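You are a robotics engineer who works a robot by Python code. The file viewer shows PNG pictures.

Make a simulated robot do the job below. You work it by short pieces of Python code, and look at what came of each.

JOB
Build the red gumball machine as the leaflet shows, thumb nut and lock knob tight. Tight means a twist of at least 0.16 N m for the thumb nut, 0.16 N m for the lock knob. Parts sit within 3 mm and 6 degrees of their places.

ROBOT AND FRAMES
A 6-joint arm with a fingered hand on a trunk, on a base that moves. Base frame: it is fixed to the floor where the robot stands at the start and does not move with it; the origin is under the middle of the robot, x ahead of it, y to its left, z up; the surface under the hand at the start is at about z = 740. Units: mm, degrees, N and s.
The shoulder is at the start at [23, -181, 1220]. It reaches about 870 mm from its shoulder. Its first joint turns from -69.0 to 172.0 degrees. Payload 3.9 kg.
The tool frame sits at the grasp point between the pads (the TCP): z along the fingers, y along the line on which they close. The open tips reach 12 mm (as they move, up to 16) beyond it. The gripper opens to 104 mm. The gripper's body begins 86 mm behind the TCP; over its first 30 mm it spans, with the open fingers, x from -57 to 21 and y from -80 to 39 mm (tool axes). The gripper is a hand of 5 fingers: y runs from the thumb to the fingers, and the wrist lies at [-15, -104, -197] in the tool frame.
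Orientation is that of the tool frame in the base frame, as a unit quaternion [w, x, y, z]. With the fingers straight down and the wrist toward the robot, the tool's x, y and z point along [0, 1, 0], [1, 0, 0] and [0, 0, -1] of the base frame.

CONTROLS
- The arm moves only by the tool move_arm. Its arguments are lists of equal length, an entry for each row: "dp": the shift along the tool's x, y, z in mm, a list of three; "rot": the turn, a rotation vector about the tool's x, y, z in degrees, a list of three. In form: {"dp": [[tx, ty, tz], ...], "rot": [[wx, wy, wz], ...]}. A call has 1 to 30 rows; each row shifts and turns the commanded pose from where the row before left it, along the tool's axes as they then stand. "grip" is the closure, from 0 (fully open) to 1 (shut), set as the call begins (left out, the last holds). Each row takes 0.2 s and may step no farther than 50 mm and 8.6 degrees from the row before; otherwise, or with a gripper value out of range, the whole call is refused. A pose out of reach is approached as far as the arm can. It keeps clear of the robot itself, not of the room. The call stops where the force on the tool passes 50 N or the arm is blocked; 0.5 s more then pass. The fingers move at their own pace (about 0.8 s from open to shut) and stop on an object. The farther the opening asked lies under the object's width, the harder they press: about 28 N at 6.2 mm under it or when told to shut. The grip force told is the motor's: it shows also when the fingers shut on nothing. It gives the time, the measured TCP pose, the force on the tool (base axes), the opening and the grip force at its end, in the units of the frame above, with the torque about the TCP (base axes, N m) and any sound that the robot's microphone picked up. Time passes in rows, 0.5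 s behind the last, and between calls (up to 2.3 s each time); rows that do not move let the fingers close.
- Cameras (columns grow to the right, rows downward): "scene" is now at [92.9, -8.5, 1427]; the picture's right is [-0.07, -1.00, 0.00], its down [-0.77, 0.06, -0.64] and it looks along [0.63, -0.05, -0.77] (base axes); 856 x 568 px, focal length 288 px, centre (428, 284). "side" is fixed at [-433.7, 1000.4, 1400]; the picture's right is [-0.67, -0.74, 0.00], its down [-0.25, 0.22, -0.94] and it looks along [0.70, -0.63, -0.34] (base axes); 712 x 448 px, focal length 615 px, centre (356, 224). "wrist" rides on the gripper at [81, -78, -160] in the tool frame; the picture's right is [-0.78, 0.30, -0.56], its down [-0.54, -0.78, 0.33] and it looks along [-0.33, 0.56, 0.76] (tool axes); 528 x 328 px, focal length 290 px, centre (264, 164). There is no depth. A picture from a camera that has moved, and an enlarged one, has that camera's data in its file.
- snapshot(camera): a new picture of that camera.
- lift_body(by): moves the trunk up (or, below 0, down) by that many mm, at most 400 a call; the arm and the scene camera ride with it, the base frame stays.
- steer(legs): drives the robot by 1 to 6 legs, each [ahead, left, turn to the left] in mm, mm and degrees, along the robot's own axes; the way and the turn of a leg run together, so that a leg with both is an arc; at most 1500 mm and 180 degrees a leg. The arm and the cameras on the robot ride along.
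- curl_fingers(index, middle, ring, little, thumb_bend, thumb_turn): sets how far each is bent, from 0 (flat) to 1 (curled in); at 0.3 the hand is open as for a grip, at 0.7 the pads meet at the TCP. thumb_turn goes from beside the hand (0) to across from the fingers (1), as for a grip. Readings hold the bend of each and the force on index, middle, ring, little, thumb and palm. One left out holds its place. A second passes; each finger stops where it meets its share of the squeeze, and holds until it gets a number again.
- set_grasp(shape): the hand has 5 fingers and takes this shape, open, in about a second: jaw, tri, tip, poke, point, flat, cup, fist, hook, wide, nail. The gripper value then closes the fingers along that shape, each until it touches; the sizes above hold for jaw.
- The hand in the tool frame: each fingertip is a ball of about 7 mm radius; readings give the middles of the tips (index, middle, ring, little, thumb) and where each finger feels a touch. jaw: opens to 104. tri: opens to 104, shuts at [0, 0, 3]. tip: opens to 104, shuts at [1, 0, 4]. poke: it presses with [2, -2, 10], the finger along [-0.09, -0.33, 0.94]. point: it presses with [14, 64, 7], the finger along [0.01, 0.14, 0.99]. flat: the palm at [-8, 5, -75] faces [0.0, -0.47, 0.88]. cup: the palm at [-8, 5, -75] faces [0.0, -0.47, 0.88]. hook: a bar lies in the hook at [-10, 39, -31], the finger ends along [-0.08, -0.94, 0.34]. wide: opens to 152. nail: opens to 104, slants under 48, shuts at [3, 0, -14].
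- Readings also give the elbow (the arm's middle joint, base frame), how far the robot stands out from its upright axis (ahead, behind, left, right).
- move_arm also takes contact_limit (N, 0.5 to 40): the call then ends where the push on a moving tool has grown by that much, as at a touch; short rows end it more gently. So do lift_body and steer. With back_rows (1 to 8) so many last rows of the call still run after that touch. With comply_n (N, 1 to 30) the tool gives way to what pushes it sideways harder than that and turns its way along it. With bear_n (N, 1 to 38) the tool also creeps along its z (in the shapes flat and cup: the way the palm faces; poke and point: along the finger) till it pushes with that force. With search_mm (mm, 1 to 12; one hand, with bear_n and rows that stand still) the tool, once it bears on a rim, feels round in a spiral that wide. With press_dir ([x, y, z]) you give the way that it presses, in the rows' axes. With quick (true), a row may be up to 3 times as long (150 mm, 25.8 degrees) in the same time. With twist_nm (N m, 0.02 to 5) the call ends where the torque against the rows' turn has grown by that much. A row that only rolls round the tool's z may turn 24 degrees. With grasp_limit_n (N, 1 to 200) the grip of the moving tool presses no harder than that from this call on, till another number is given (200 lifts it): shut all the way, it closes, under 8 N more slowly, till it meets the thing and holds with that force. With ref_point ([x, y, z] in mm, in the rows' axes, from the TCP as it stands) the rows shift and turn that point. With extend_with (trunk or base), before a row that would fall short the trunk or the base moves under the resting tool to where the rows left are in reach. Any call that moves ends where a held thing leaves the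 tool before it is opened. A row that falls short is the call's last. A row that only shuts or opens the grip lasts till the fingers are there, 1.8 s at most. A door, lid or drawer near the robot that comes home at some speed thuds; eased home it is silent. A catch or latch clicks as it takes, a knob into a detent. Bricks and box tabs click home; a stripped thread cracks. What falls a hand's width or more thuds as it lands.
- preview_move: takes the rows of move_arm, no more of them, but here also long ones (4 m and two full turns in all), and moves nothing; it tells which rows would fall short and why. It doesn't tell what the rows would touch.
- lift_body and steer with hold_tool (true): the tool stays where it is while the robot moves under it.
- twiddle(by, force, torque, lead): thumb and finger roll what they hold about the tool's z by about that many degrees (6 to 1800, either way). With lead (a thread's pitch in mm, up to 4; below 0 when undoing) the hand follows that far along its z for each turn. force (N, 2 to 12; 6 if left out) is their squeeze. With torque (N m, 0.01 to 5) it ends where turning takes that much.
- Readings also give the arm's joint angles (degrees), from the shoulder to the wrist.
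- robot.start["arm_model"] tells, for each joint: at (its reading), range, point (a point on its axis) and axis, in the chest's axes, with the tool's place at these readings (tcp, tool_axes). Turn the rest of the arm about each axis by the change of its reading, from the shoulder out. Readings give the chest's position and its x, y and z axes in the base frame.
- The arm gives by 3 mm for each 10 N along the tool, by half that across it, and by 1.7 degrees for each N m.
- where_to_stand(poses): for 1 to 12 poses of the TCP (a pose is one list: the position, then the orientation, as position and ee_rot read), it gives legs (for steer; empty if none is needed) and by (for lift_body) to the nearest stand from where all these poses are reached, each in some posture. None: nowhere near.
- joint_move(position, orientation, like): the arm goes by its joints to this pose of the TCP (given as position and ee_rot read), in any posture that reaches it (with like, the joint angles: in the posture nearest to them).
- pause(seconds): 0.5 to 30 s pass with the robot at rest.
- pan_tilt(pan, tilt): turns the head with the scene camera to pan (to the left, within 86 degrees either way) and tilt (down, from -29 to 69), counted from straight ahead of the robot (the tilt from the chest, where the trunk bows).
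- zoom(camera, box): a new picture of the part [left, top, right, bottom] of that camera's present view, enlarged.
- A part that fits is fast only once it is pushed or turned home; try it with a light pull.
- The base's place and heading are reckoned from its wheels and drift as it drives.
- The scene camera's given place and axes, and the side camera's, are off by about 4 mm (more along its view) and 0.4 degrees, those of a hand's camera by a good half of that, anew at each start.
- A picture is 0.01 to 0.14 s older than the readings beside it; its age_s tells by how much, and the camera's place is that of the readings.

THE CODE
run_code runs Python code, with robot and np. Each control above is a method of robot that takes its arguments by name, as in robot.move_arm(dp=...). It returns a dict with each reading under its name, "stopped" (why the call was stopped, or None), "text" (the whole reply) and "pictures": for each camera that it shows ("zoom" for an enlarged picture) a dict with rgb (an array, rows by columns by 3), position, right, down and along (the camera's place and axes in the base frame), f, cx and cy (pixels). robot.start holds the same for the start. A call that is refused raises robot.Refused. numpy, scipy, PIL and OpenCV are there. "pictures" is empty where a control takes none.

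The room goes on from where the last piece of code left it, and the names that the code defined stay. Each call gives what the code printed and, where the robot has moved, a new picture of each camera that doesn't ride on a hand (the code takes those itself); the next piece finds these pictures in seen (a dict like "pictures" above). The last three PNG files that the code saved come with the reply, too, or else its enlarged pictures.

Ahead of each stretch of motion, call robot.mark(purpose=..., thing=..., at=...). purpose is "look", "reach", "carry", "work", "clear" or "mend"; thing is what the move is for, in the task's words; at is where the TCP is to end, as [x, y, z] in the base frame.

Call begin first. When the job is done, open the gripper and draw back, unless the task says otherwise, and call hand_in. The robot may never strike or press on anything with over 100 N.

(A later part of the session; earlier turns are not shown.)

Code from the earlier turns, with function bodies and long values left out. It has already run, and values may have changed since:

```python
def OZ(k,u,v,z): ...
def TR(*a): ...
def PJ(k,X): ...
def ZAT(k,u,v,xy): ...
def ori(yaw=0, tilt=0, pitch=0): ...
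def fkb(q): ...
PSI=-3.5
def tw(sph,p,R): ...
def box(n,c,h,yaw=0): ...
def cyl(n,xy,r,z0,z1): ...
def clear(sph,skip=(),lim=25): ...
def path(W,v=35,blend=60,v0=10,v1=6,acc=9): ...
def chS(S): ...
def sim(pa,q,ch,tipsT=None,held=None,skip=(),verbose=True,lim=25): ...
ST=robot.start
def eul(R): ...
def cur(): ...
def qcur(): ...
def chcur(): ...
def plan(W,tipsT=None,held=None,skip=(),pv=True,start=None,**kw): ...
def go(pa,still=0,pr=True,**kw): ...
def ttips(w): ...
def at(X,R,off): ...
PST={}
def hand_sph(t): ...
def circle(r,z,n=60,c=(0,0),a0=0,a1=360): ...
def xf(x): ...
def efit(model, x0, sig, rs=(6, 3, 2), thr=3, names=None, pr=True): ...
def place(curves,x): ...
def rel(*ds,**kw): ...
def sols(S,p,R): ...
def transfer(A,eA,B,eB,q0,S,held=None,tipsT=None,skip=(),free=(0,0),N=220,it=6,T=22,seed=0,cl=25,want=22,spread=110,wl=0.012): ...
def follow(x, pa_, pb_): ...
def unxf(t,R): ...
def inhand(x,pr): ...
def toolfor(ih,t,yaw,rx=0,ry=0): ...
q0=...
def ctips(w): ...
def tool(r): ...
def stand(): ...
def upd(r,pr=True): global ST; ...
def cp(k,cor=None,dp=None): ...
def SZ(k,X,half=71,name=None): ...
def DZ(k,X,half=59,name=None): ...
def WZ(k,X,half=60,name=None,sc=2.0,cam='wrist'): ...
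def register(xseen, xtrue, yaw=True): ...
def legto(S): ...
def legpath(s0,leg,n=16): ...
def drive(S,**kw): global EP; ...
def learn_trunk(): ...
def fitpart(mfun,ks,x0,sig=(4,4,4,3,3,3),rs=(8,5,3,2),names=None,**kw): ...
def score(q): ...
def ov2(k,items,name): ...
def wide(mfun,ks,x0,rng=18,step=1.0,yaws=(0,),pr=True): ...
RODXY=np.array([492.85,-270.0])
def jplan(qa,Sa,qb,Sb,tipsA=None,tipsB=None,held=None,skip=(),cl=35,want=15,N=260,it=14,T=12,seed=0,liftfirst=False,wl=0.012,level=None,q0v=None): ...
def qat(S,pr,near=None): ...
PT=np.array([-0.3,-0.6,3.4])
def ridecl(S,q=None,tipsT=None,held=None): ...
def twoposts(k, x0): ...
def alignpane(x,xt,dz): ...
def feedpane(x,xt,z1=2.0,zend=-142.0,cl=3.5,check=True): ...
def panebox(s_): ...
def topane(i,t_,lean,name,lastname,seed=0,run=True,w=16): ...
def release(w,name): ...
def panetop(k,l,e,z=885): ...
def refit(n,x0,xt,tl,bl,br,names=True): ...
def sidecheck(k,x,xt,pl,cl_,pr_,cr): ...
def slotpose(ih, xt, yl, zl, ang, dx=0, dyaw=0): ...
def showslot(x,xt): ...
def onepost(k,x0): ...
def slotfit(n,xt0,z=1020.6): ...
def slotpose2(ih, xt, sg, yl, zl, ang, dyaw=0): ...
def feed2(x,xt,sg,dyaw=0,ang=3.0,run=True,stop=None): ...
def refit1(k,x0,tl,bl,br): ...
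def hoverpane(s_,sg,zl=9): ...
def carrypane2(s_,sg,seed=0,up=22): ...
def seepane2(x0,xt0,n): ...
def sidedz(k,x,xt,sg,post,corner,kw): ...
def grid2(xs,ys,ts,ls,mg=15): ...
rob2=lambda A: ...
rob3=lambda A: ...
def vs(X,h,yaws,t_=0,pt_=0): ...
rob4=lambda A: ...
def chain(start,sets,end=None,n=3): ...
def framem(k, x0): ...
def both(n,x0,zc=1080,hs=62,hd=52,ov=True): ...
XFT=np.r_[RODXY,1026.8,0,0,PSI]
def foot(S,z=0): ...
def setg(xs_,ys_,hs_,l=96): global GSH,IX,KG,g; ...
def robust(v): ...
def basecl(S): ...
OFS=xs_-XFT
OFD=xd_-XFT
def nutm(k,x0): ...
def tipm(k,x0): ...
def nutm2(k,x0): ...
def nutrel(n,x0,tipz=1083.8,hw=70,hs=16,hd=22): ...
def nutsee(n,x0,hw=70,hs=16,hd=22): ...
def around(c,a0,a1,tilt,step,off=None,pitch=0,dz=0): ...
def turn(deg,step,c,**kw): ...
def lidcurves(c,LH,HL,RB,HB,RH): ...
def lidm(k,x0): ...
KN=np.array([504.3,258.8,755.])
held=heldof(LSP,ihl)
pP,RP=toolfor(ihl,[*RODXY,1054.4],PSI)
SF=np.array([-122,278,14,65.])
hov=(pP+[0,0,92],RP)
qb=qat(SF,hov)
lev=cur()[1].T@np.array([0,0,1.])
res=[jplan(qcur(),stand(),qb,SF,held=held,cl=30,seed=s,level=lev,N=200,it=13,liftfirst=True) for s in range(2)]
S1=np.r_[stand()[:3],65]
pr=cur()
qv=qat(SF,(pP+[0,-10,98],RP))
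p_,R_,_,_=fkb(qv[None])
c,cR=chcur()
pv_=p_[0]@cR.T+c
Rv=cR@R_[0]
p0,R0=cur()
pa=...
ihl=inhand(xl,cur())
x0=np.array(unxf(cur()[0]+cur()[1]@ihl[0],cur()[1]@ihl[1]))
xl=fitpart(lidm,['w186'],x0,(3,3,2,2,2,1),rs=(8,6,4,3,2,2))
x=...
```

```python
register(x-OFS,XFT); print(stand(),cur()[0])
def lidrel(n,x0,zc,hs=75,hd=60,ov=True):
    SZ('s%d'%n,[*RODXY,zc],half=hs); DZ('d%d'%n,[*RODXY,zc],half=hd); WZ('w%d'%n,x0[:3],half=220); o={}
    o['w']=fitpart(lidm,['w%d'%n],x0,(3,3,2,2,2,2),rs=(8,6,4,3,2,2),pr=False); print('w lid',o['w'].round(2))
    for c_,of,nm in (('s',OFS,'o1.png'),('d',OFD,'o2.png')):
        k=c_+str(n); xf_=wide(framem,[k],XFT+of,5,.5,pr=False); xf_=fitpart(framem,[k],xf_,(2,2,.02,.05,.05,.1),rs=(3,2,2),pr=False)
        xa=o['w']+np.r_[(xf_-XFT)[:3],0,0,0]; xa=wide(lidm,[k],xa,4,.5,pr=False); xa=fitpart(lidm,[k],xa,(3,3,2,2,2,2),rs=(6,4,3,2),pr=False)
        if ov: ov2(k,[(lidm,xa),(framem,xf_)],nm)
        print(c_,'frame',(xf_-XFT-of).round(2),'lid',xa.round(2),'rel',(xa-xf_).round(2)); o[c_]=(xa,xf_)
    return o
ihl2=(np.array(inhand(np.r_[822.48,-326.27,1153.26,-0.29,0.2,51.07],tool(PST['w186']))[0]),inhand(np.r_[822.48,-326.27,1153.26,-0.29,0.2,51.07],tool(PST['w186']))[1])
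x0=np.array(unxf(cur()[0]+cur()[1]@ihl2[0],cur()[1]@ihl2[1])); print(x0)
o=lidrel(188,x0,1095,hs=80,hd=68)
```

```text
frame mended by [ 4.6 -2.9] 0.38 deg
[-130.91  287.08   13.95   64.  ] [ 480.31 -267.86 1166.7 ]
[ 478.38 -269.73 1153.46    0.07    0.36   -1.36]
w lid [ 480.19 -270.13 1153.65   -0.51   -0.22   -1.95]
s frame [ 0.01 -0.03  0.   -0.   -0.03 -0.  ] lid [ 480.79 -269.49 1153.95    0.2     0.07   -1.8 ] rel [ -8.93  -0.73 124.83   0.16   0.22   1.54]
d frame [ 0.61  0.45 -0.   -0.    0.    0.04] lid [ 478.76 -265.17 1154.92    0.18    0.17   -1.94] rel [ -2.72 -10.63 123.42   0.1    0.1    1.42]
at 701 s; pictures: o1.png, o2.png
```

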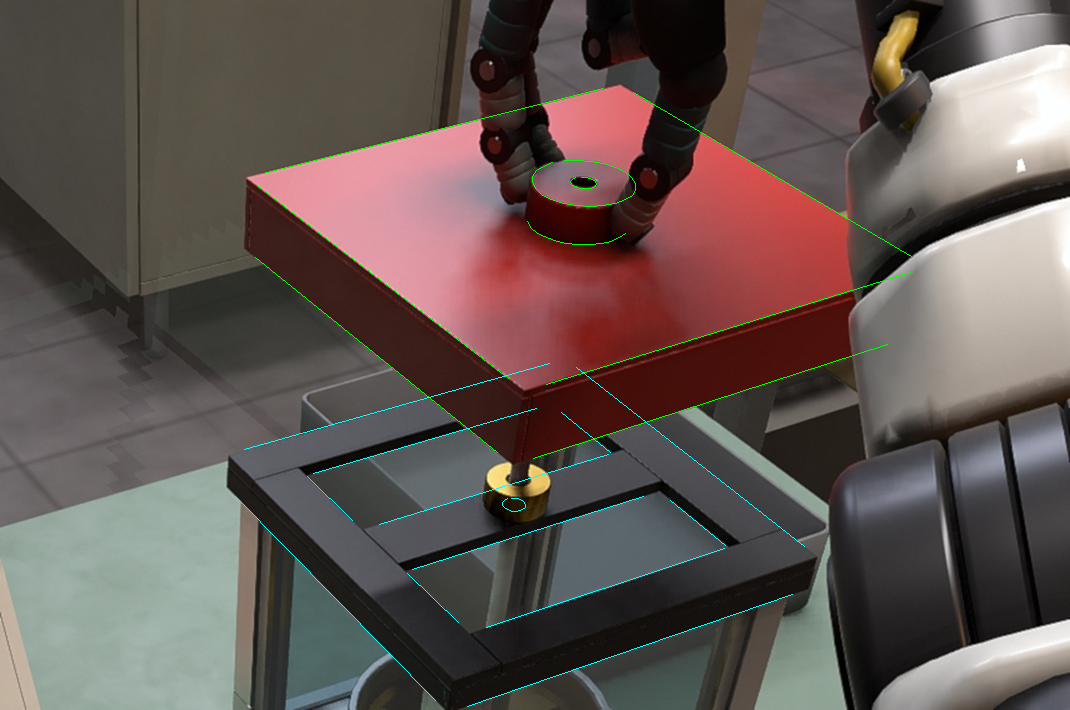

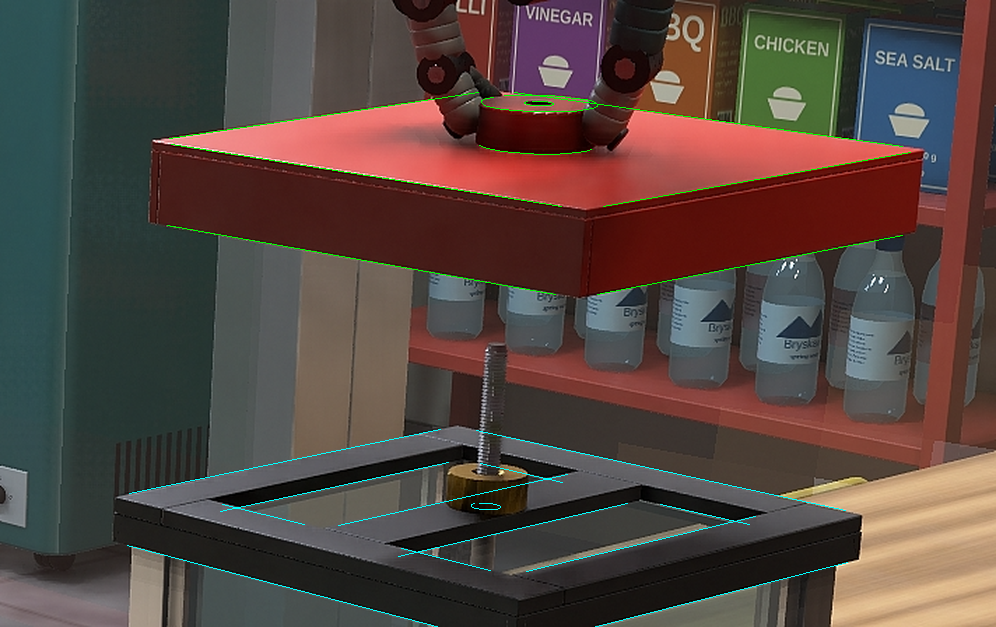

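```python
SZ('s189',[*RODXY,1035],half=12); DZ('d189',[*RODXY,1055],half=24); REF={}
for c_,nm in (('s','o1.png'),('d','o2.png')):
    k=c_+'189'; xn=wide(nutm2,[k],np.r_[RODXY,1038.7,0,0,0],5,.25,pr=False); xn=fitpart(nutm2,[k],xn,(2,2,.005,.1,.1,.01),rs=(4,3,2),names={k:nm}); REF[c_]=xn[:3]
xt=wide(tipm,['d189'],np.r_[REF['d'][:2],1083.8,0,0,0],4,.25); xt=fitpart(tipm,['d189'],xt,(2,2,.01,.01,.01,.01),rs=(3,2)); print(ZAT('d189',*PJ('d189',xt[:3])[0],REF['d']))
def relray(o):
    # lid's place relative to the nut: crossing of the scene's and the side's sight lines
    A=np.zeros((3,3));b=np.zeros(3)
    for c_ in 'sd':
        X=o[c_][0][:3]; d_=X-cp(c_+'189')['position']; d_/=np.linalg.norm(d_); Pm=np.eye(3)-np.outer(d_,d_)*(1-(0.05 if c_=='s' else 0.002)); A+=Pm; b+=Pm@(X-REF[c_])
    return np.linalg.solve(A,b)
rr=relray(o); print('rel',rr)
x=np.r_[REF['s'][:2]+rr[:2],1038.7+rr[2],0.19,0.12,-1.87]; print(x)
ihl=inhand(x,cur()); p1,R1=toolfor(ihl,[*REF['s'][:2],1101],-3.4); print(p1-cur()[0],eul(R1))
pr=cur(); r=go(path([pr,(p1+[0,0,22],R1,15),(p1,R1)],v=14,v0=6,v1=4,acc=4))
x0=follow(x,pr,cur()); print(x0); o=lidrel(190,x0,1065,hs=66,hd=58,ov=False); print('rel',relray(o)); ov2('s190',[(lidm,o['s'][0])],'o3.png')
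```

```text
fit [ 492.79 -271.62 1038.7    -0.21   -0.04    0.  ] sd [0.04 0.03 0.   0.16 0.1  0.01] n 67 inl 0.93
fit [ 494.05 -272.12 1038.7    -0.09   -0.02    0.  ] sd [0.06 0.07 0.   0.12 0.09 0.01] n 71 inl 0.87
wide [ 494.55 -272.62 1083.8     0.      0.      0.  ] score 2.95 next 1.53
fit [ 494.39 -272.27 1083.8     0.      0.     -0.  ] sd [0.18 0.2  0.01 0.01 0.01 0.01] n 18 inl 0.83
(np.float64(1083.865213079744), np.float64(0.1858452336136382))
rel [-11.98   2.22 115.3 ]
[ 480.81 -269.4  1154.      0.19    0.12   -1.87]
[ 12.    -2.17 -53.  ] [10.11 -1.18  1.06]
t 702.9 p [ 492.1 -268.1 1114.6] ytp [10.3 -1.1  1.2] F [0.7, 0.2, -3.1] M [0.03, -0.03, -0.02] w 29.6 ff [7.7, 6.8, 0.0, 0.0, 12.8, 0.0]  
[ 492.65 -269.62 1101.9     0.15   -0.14   -3.17]
w lid [ 491.99 -270.16 1101.39   -0.01   -0.02   -3.16]
s frame [-0.05  0.16 -0.    0.    0.03 -0.03] lid [ 492.28 -269.71 1101.72    0.44    0.01   -3.29] rel [ 2.61 -1.14 72.59  0.39  0.11  0.07]
d frame [ 0.55  0.43 -0.    0.   -0.01  0.02] lid [ 491.21 -266.91 1102.49    0.54    0.09   -3.28] rel [  9.8  -12.35  70.99   0.46   0.03   0.1 ]
rel [-0.51  1.96 63.03]
at 703 s; pictures: scene, side, o1.png, o2.png, o3.png
```

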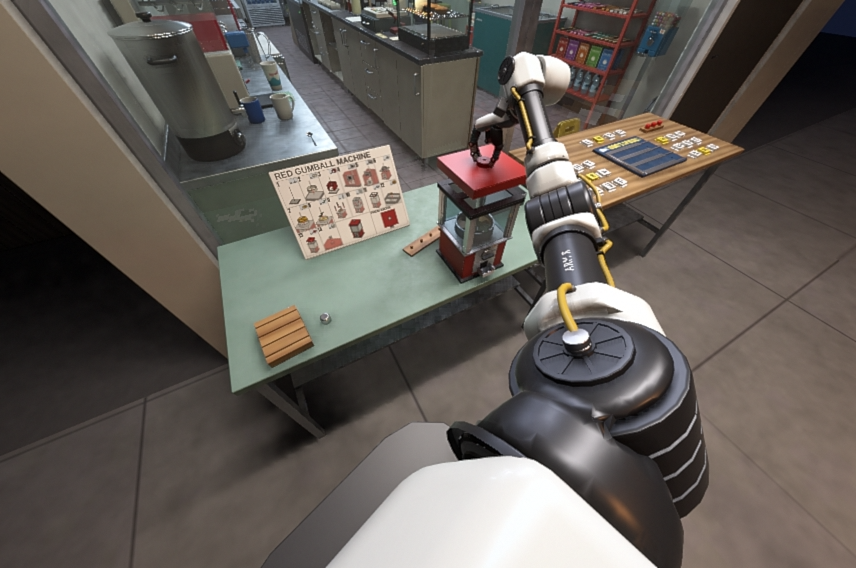

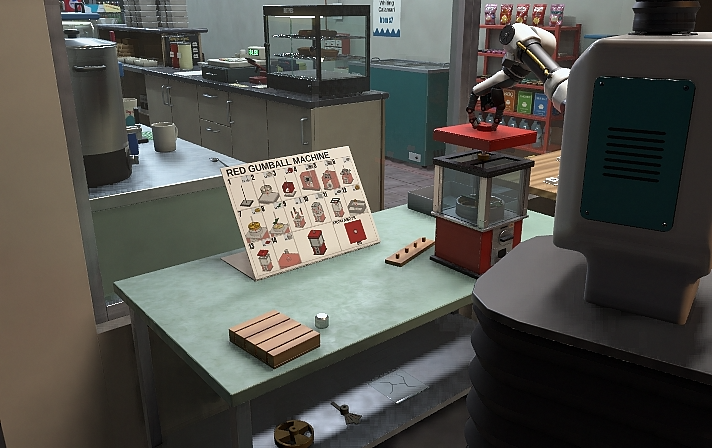

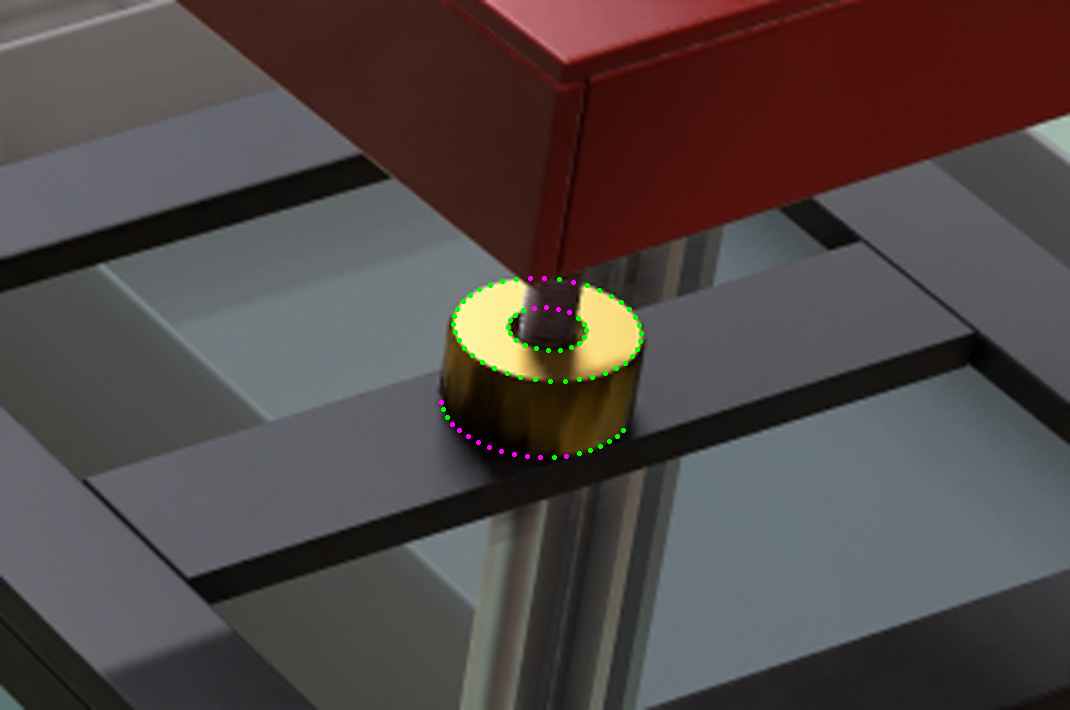

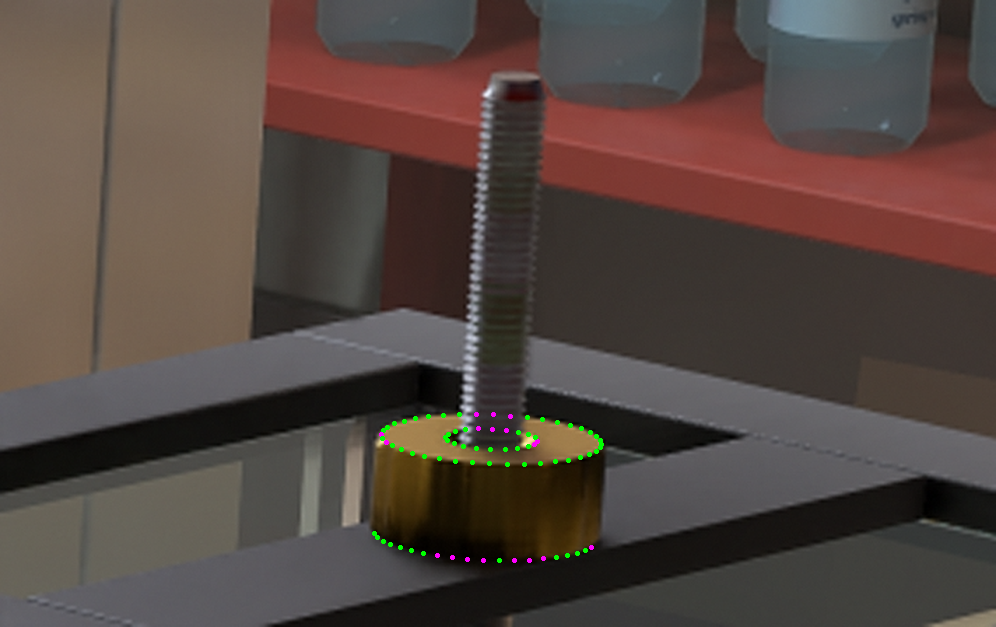

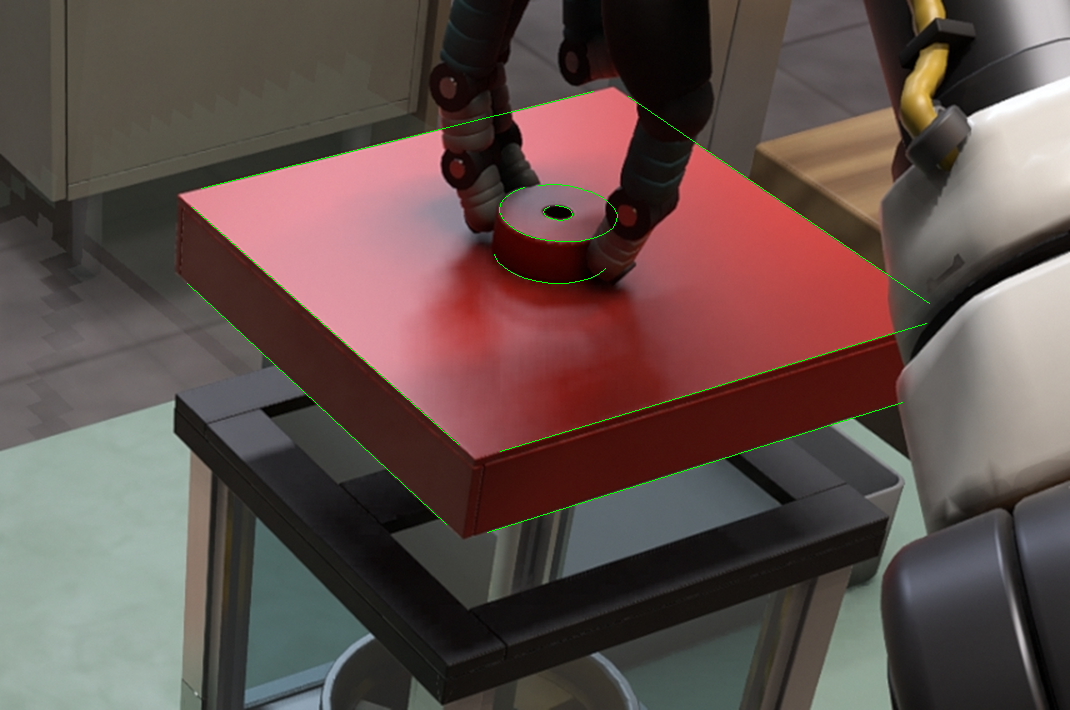

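```python
rr=relray(o); x=np.r_[REF['s'][:2]+rr[:2],1038.7+rr[2],0.45,0.04,-3.28]
ihl=inhand(x,cur()); p1,R1=toolfor(ihl,[*REF['s'][:2],1090.5],-3.35); print(p1-cur()[0],eul(R1))
pr=cur(); r=go(path([pr,(p1+[0,0,4],R1,3),(p1,R1)],v=5,v0=4,v1=3,acc=2),contact_limit=3)
x0=follow(x,pr,cur()); print(x0); o=lidrel(191,x0,1060,hs=66,hd=58,ov=False); print('rel',relray(o)); ov2('d191',[(lidm,o['d'][0])],'o3.png')
```

```text
[  0.5   -1.86 -11.25] [10.27 -1.51  1.19]
t 703.9 p [ 493.6 -270.  1102.7] ytp [10.3 -1.6  1.1] F [-0.3, -0.4, -3.7] M [-0.03, -0.04, 0.01] w 29.6 ff [7.7, 6.7, 0.1, 0.0, 12.8, 0.0]  
[ 493.76 -271.73 1089.85   -0.12    0.06   -3.29]
w lid [ 492.93 -271.1  1090.85   -0.73   -0.09   -3.09]
s frame [ 0.09  0.16 -0.    0.    0.   -0.02] lid [ 492.98 -271.5  1090.11   -0.26   -0.08   -3.24] rel [ 3.18 -2.94 60.98 -0.32  0.05  0.11]
d frame [ 0.7   0.29 -0.    0.01 -0.01  0.02] lid [ 491.2  -267.64 1091.3    -0.14   -0.01   -3.25] rel [  9.64 -12.94  59.8   -0.23  -0.08   0.13]
rel [ 0.12  0.29 51.54]
at 704 s; pictures: scene, side, o3.png
```

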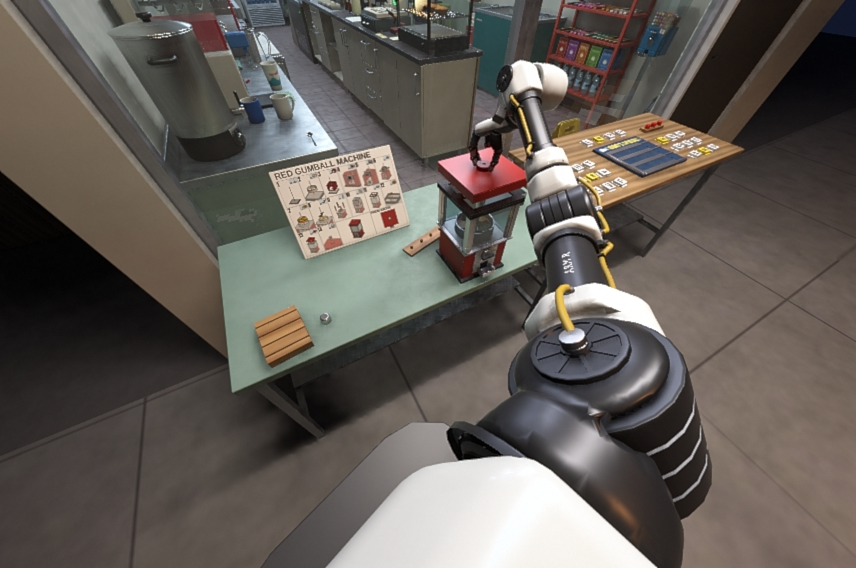

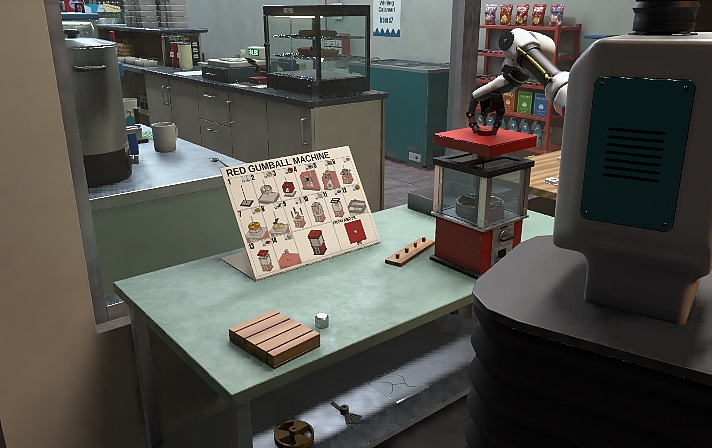

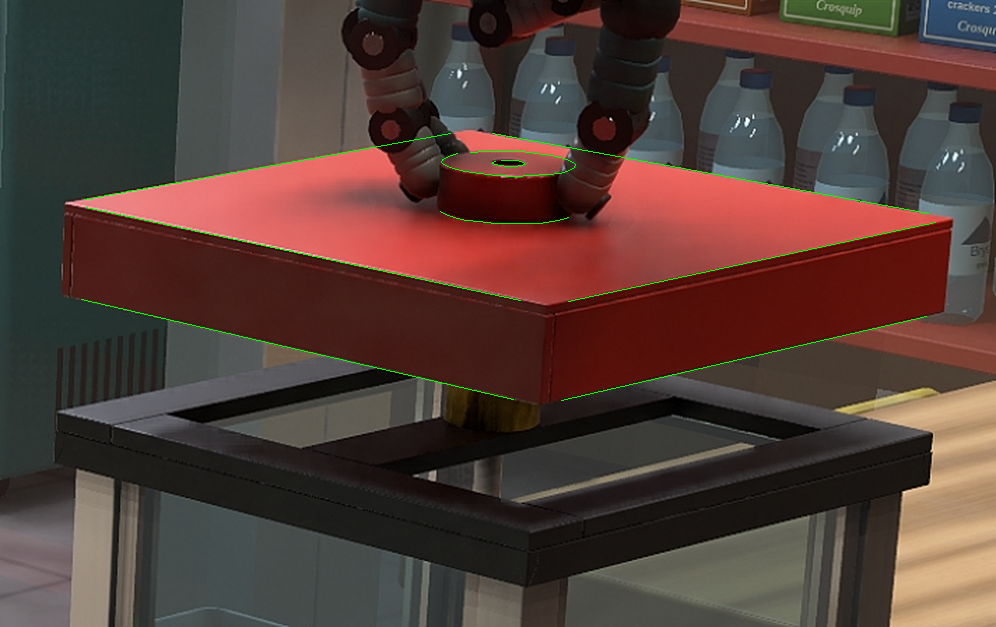

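```python
x=np.r_[REF['s'][:2]+relray(o)[:2],1090.2,-0.2,-0.04,-3.25]
pr=cur(); r=go(rel([-0.1,-0.2,-39],v=5,v0=2.5,v1=2,acc=0.8),contact_limit=3.5)
x0=follow(x,pr,cur()); print(x0,ST.get('touch')); o=lidrel(192,x0,1040,hs=62,hd=58,ov=False); print('rel',relray(o)); ov2('d192',[(lidm,o['d'][0])],'o3.png'); ov2('s192',[(lidm,o['s'][0])],'o2.png'); WZ('w192b',x0[:3]+[0,0,14],half=80,name='a.png')
```

```text
t 706.6 p [ 493.  -271.2 1069.3] ytp [10.3 -1.6  1.1] F [0.4, 0.7, -3.6] M [0.01, 0.01, -0.02] w 29.6 ff [7.7, 6.7, 0.0, 0.0, 12.8, 0.0] STOP:stopped in row 10: the force on the tool changed by as much as was asked; the commanded pose now lies on the r 
[ 492.26 -272.57 1056.8    -0.2    -0.04   -3.25] [[7.5, 16.1, 4.4], [-6.4, 18.0, 3.0], None, None, [0.6, -20.5, 3.4]]
w lid [ 491.83 -272.31 1054.51   -0.06    0.14   -3.1 ]
s frame [ 0.16 -0.    0.    0.    0.01  0.03] lid [ 490.15 -269.92 1056.81    0.11    0.02   -3.6 ] rel [ 0.27 -1.19 27.68  0.06  0.14 -0.29]
d frame [ 2.5   3.17 -0.    0.61 -0.61  1.58] lid [ 491.72 -269.91 1055.51   -0.04   -0.02   -3.81] rel [  8.36 -18.09  24.01  -0.73   0.51  -1.99]
rel [-1.24  0.56 16.72]
at 707 s; pictures: scene, side, o3.png, o2.png, a.png
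```

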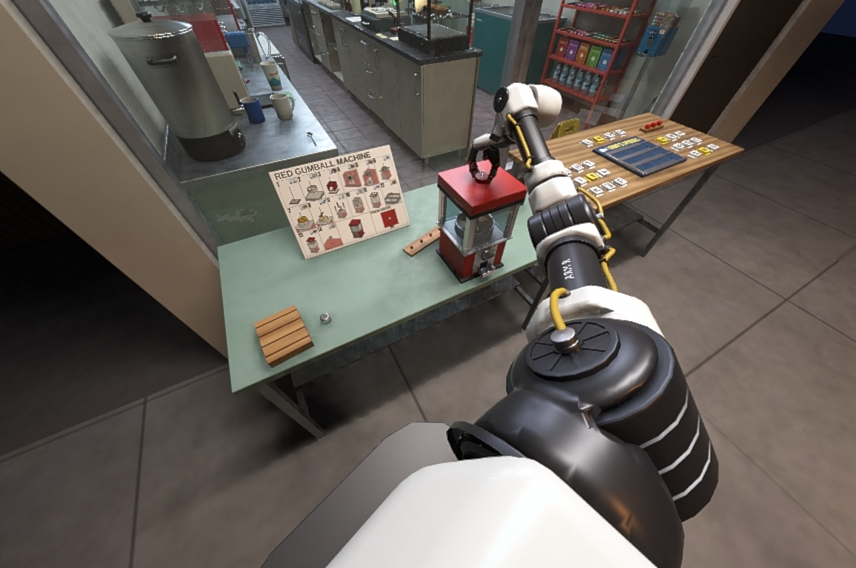

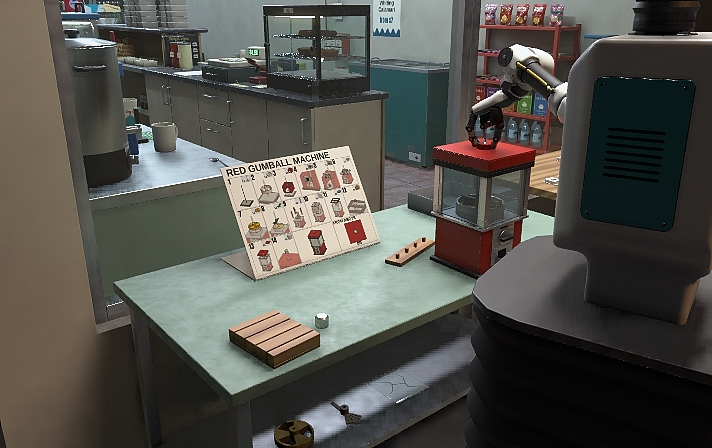

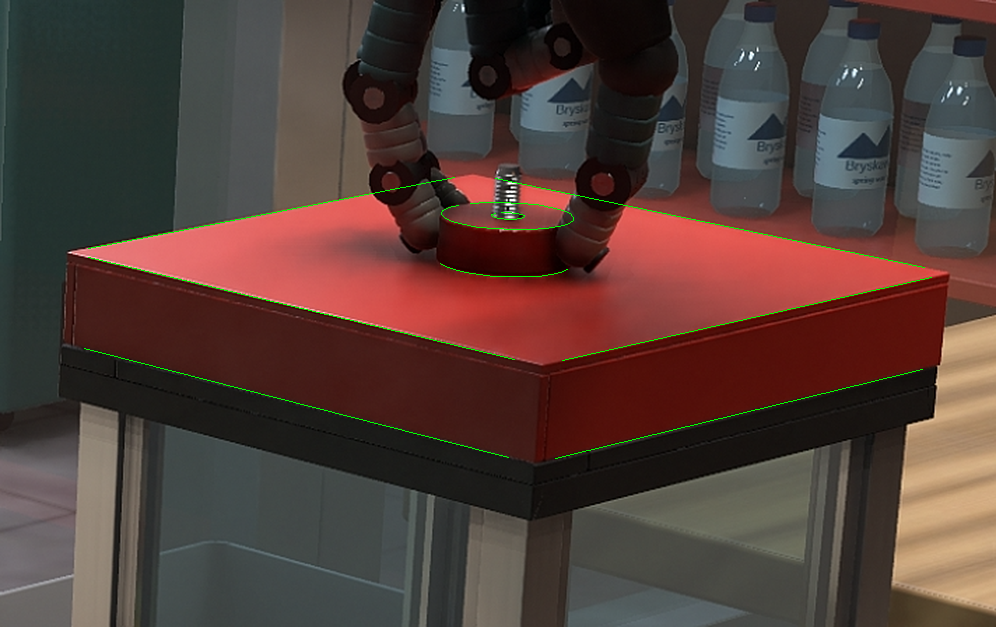

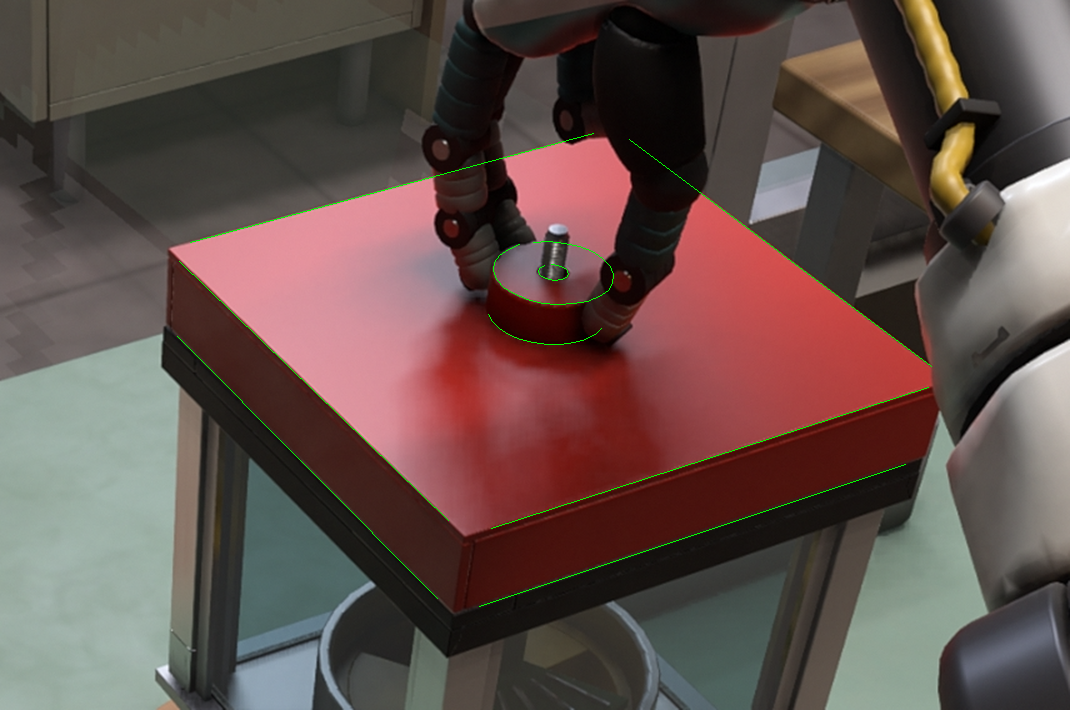

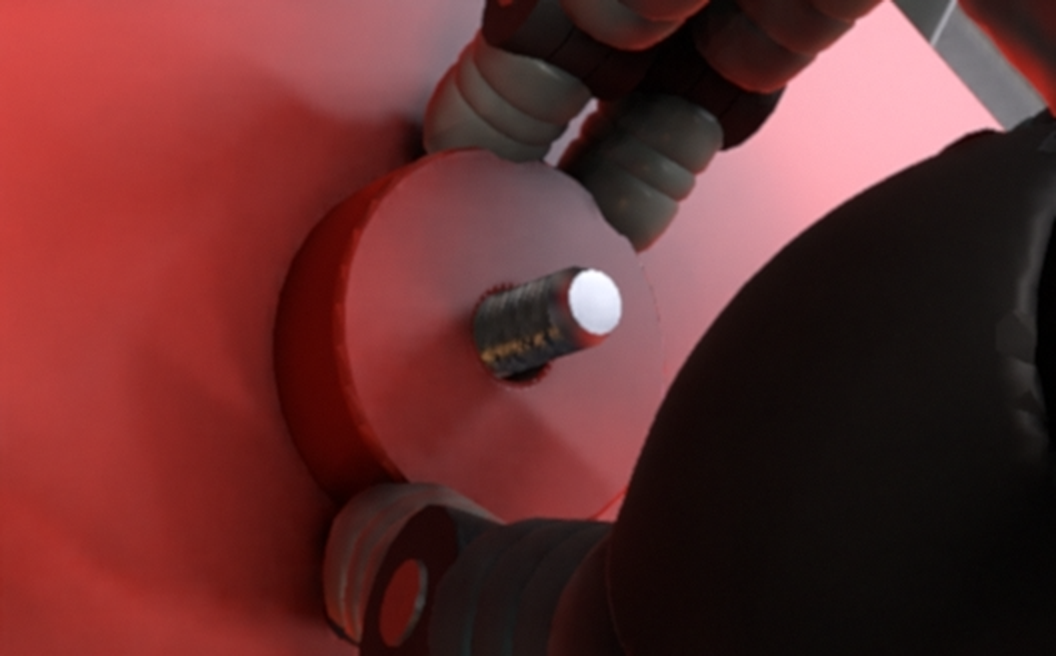

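```python
box('lidon',[*RODXY,1040.6],[91,91,13.8],PSI); cyl('bosson',RODXY,19.3,1054,1068.4)
SZ('s193',KN,half=12,name='a.png'); DZ('d193',KN,half=14,name='b.png'); SZ('s193l',[800,60,790],half=22,name='c.png')
for a in (30,40,48,56,64,72):
    R=ori(a,0,0); o_=[]
    for h in (0,50,110):
        Q=sols(stand(),at(KN+[0,0,h],R,PT),R); Q=Q[(Q[:,4]<0)&(Q[:,1]<100)&(Q[:,2]>0)]; o_.append(float(score(Q.astype(float))[0].max().round()) if len(Q) else None)
        if h==0 and len(Q): q0=Q[0]
    print(a,o_,q0.round(),clear(tw(hand_sph(ttips(46)),at(KN,R,PT),R),('knob','table'),60))
```

```text
30 [9.0, 1.0, 4.0] [ 32.  -2.  56.   9. -51. -19.] {'panerack': 28.7}
40 [18.0, 13.0, 13.0] [ 34.  -0.  53.  19. -54. -32.] {'panerack': 23.1}
48 [24.0, 20.0, 23.0] [ 36.   1.  50.  25. -56. -43.] {'panerack': 19.3}
56 [25.0, 25.0, 26.0] [ 40.   2.  45.  31. -59. -53.] {'panerack': 16.0}
64 [25.0, 26.0, 27.0] [ 45.   3.  37.  36. -61. -64.] {'panerack': 13.2}
72 [None, 27.0, 28.0] [ 45.   3.  37.  36. -61. -64.] {'panerack': 11.2}
at 707 s; pictures: a.png, b.png, c.png
```

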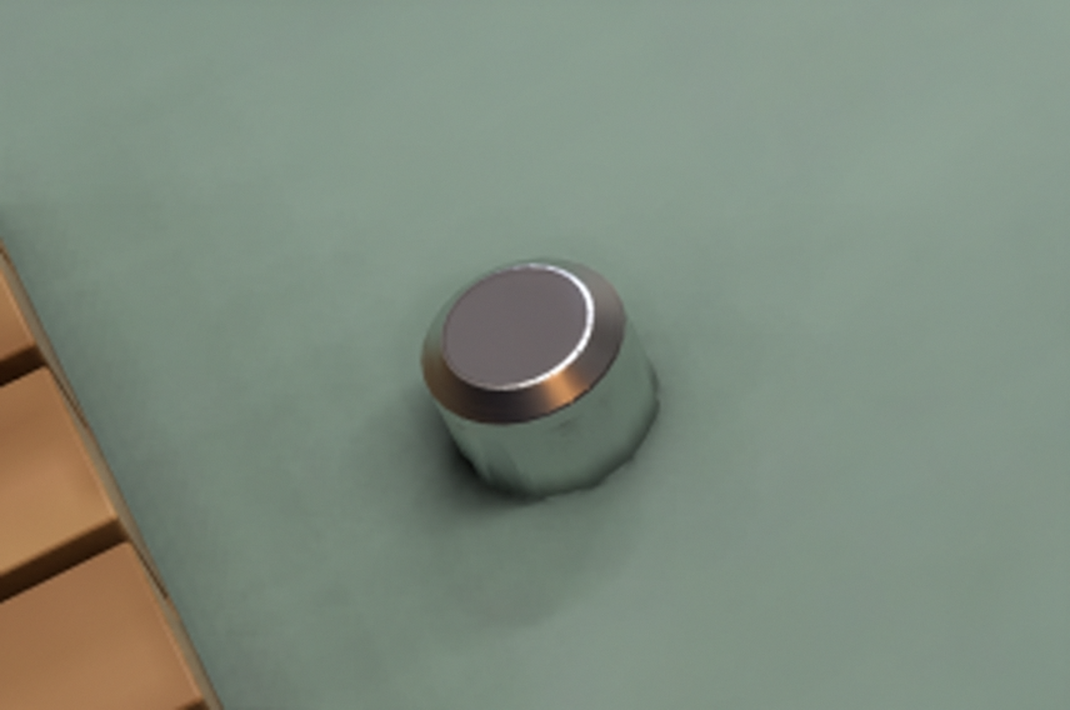

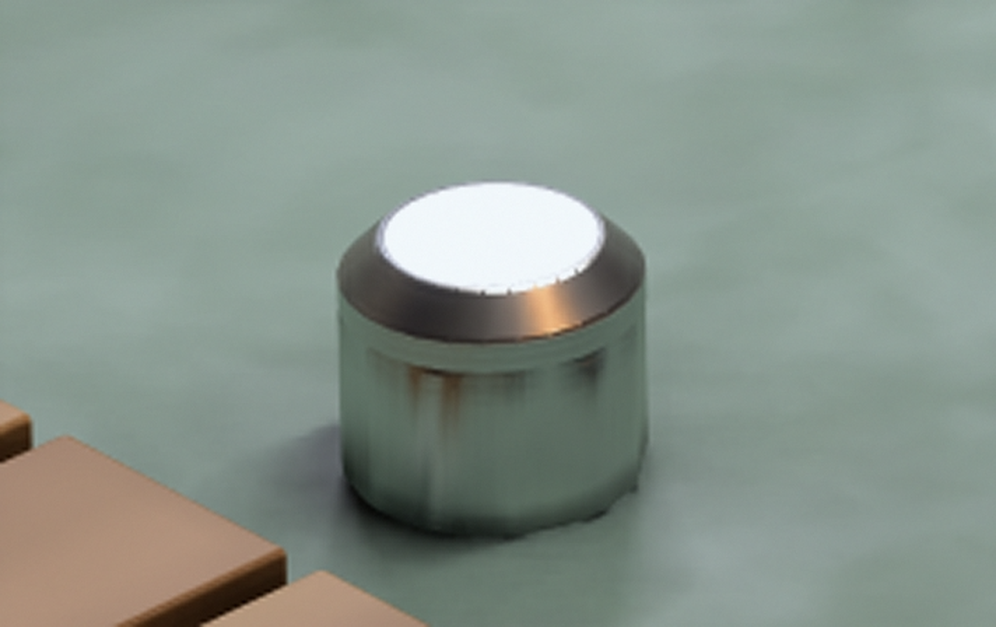

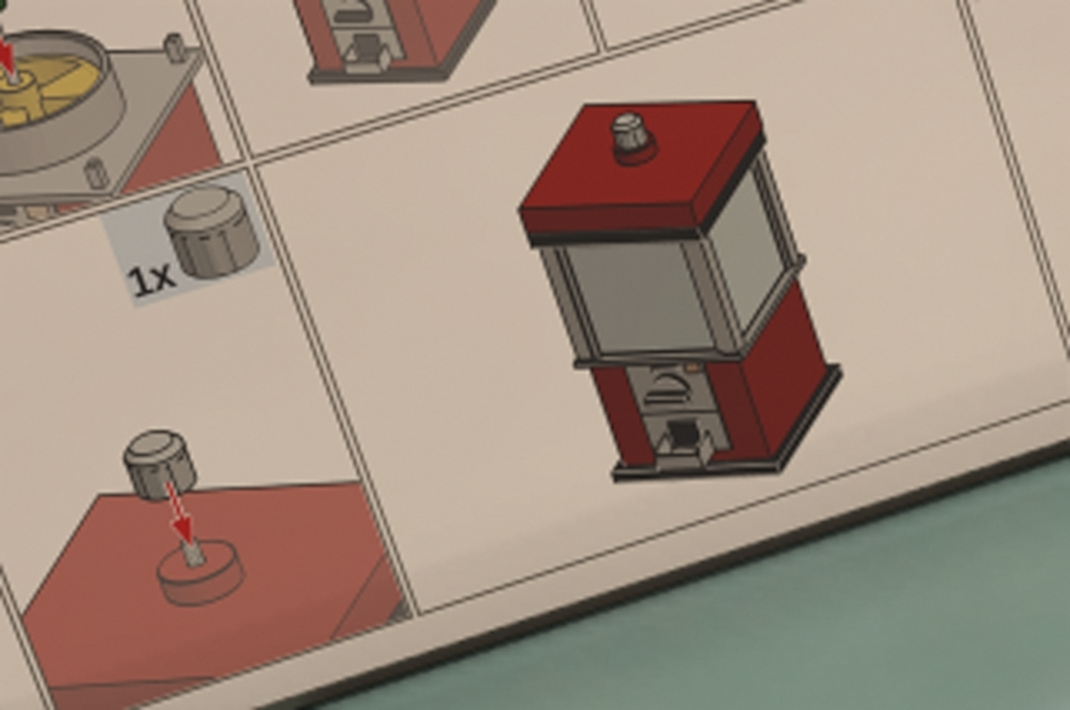

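```python
def knobcurves(c,R1,R2,h1,H):
    a=np.degrees(np.arctan2(c[1],c[0])); return [circle(R1,0,32),circle(R2,-h1,24,a0=a-105,a1=a+110),circle(R2+.2,-H,14,a0=a-70,a1=a+80)]
for k,uv,nm in (('d193',(492,237),'o1.png'),('s193',(518,326),'o2.png')):
    c0=OZ(k,*uv,764); c=cp(k)['position']-c0
    y=efit(lambda y:{k:place(knobcurves(c,*y[2:]),np.r_[y[:2],764,0,0,0])},[*c0[:2],10,13.7,3.6,23],[1,1,1,1,1,2],rs=(12,8,5,3,2),names={k:nm})
print(TR(('d193',492,237),('s193',518,326)))
```

```text
fit [503.55 259.95  11.07  14.96   3.58  22.32] sd [0.06 0.06 0.05 0.04 0.06 0.07] n 60 inl 0.70
fit [503.69 259.36  10.34  14.96   3.78  23.94] sd [0.05 0.03 0.03 0.06 0.13 0.17] n 63 inl 0.84
(array([504.14, 259.29, 763.55]), array([0.1, 0.1]))
at 707 s; pictures: o1.png, o2.png
```

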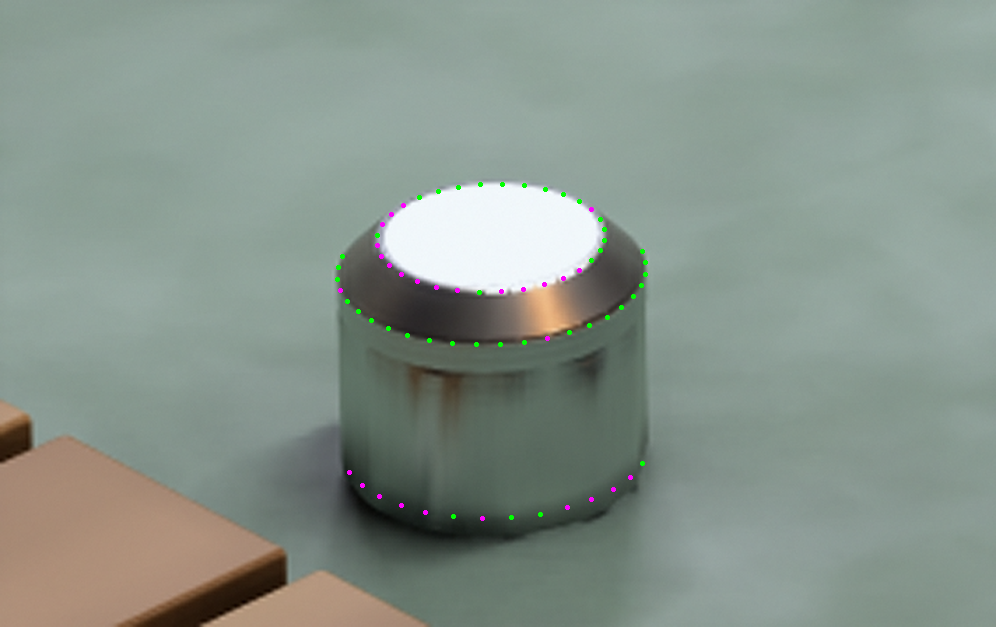

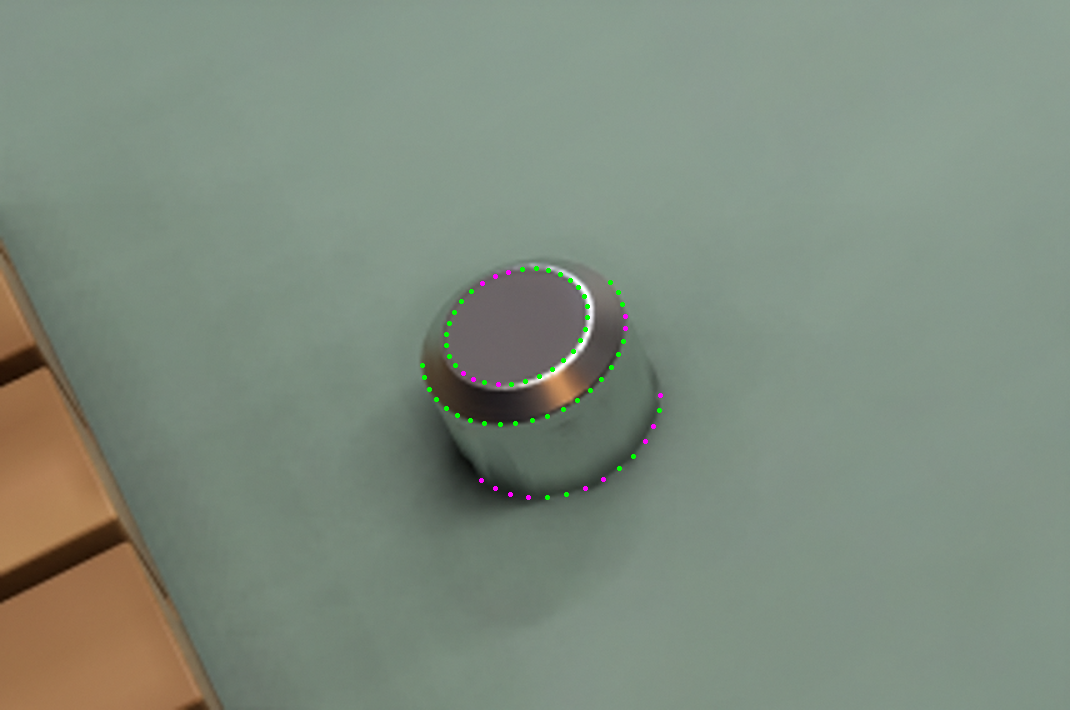

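```python
KN=np.array([503.8,259.4,753.5]); cyl('knob',KN,15.3,740,764); RK=ori(53,0,0.5); pK=at(KN,RK,PT)
def knobm(k,x0):
    t,R=xf(x0); return knobcurves(R.T@(cp(k)['position']-t),10.7,14.96,3.7,24)
p0,R0=cur(); up=(p0+[0,0,34],R0); qa=sim(path([cur(),up]),qcur(),chcur())['q']
Ws=[transfer(up[0],eul(R0),pK+[0,0,75],[53,0,0.5],qa,chcur(),tipsT=ctips(56),free=(8,8),cl=30,want=20,seed=s) for s in range(2)]
for W in Ws:
    pa=plan([(up[0],R0,20)]+W[1:]+[(pK+[0,0,45],RK)],tipsT=ctips(56),skip=('bosson',),v=38); print(np.c_[pa[0],[eul(R) for R in pa[1]]].round()[::2].tolist())
```

```text
rows 3 err 0.0 dq 2 |q6| 77 self 212 marg [114.  82.  51. 108.  33. 143.] end [ 53.  59.  53.  53. -82. -29.] {'arm': {}}
transfer: margin 25 clear 31 len 753 end [ 36.   2.  64.  26. -71. -42.]
transfer: margin 25 clear 30 len 750 end [ 36.   2.  64.  26. -71. -42.]
rows 21 err 0.0 dq 6 |q6| 65 self 31 marg [100.  25.  51. 108.  25. 127.] end [ 37.   2.  58.  27. -65. -45.] {'arm': {}, 'hand': {'rod': 24.0, 'nuton': 24.0, 'lidon': -0.2}}
preview: every row is in reach
fingertips at the last pose, as now bent (base frame): [[527.0, 269.0, 796.0], [540.0, 260.0, 796.0], [536.0, 229.0, 865.0], [544.0, 220.0, 871.0], [504.0, 230.0, 797.0]]
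[[493.0, -271.0, 1069.0, 10.0, -2.0, 1.0], [494.0, -263.0, 1103.0, 11.0, -2.0, 1.0], [502.0, -196.0, 1109.0, 15.0, -1.0, -0.0], [510.0, -123.0, 1098.0, 21.0, 0.0, -1.0], [516.0, -55.0, 1069.0, 26.0, 1.0, -1.0], [520.0, 4.0, 1025.0, 31.0, 1.0, -1.0], [520.0, 58.0, 975.0, 35.0, 1.0, -0.0], [518.0, 112.0, 924.0, 40.0, 1.0, 1.0], [513.0, 171.0, 879.0, 45.0, 0.0, 1.0], [507.0, 233.0, 844.0, 51.0, 0.0, 1.0], [504.0, 260.0, 812.0, 53.0, -0.0, 1.0]]
rows 21 err 0.0 dq 6 |q6| 65 self 32 marg [102.  25.  51. 103.  25. 127.] end [ 37.   2.  58.  27. -65. -45.] {'arm': {}, 'hand': {'rod': 24.0, 'nuton': 24.0, 'lidon': -0.2}}
preview: every row is in reach
fingertips at the last pose, as now bent (base frame): [[527.0, 270.0, 796.0], [540.0, 260.0, 796.0], [536.0, 229.0, 865.0], [544.0, 221.0, 871.0], [504.0, 230.0, 797.0]]
[[493.0, -271.0, 1069.0, 10.0, -2.0, 1.0], [493.0, -264.0, 1103.0, 11.0, -1.0, 1.0], [495.0, -197.0, 1112.0, 20.0, 0.0, 0.0], [503.0, -127.0, 1092.0, 27.0, 1.0, -1.0], [513.0, -65.0, 1053.0, 31.0, 2.0, -1.0], [521.0, -8.0, 1007.0, 34.0, 2.0, -2.0], [524.0, 50.0, 961.0, 37.0, 2.0, -1.0], [524.0, 109.0, 917.0, 41.0, 1.0, -1.0], [518.0, 171.0, 878.0, 45.0, 1.0, -1.0], [508.0, 234.0, 844.0, 51.0, 0.0, 0.0], [504.0, 260.0, 812.0, 53.0, -0.0, 1.0]]
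at 707 s; pictures: scene, side
```

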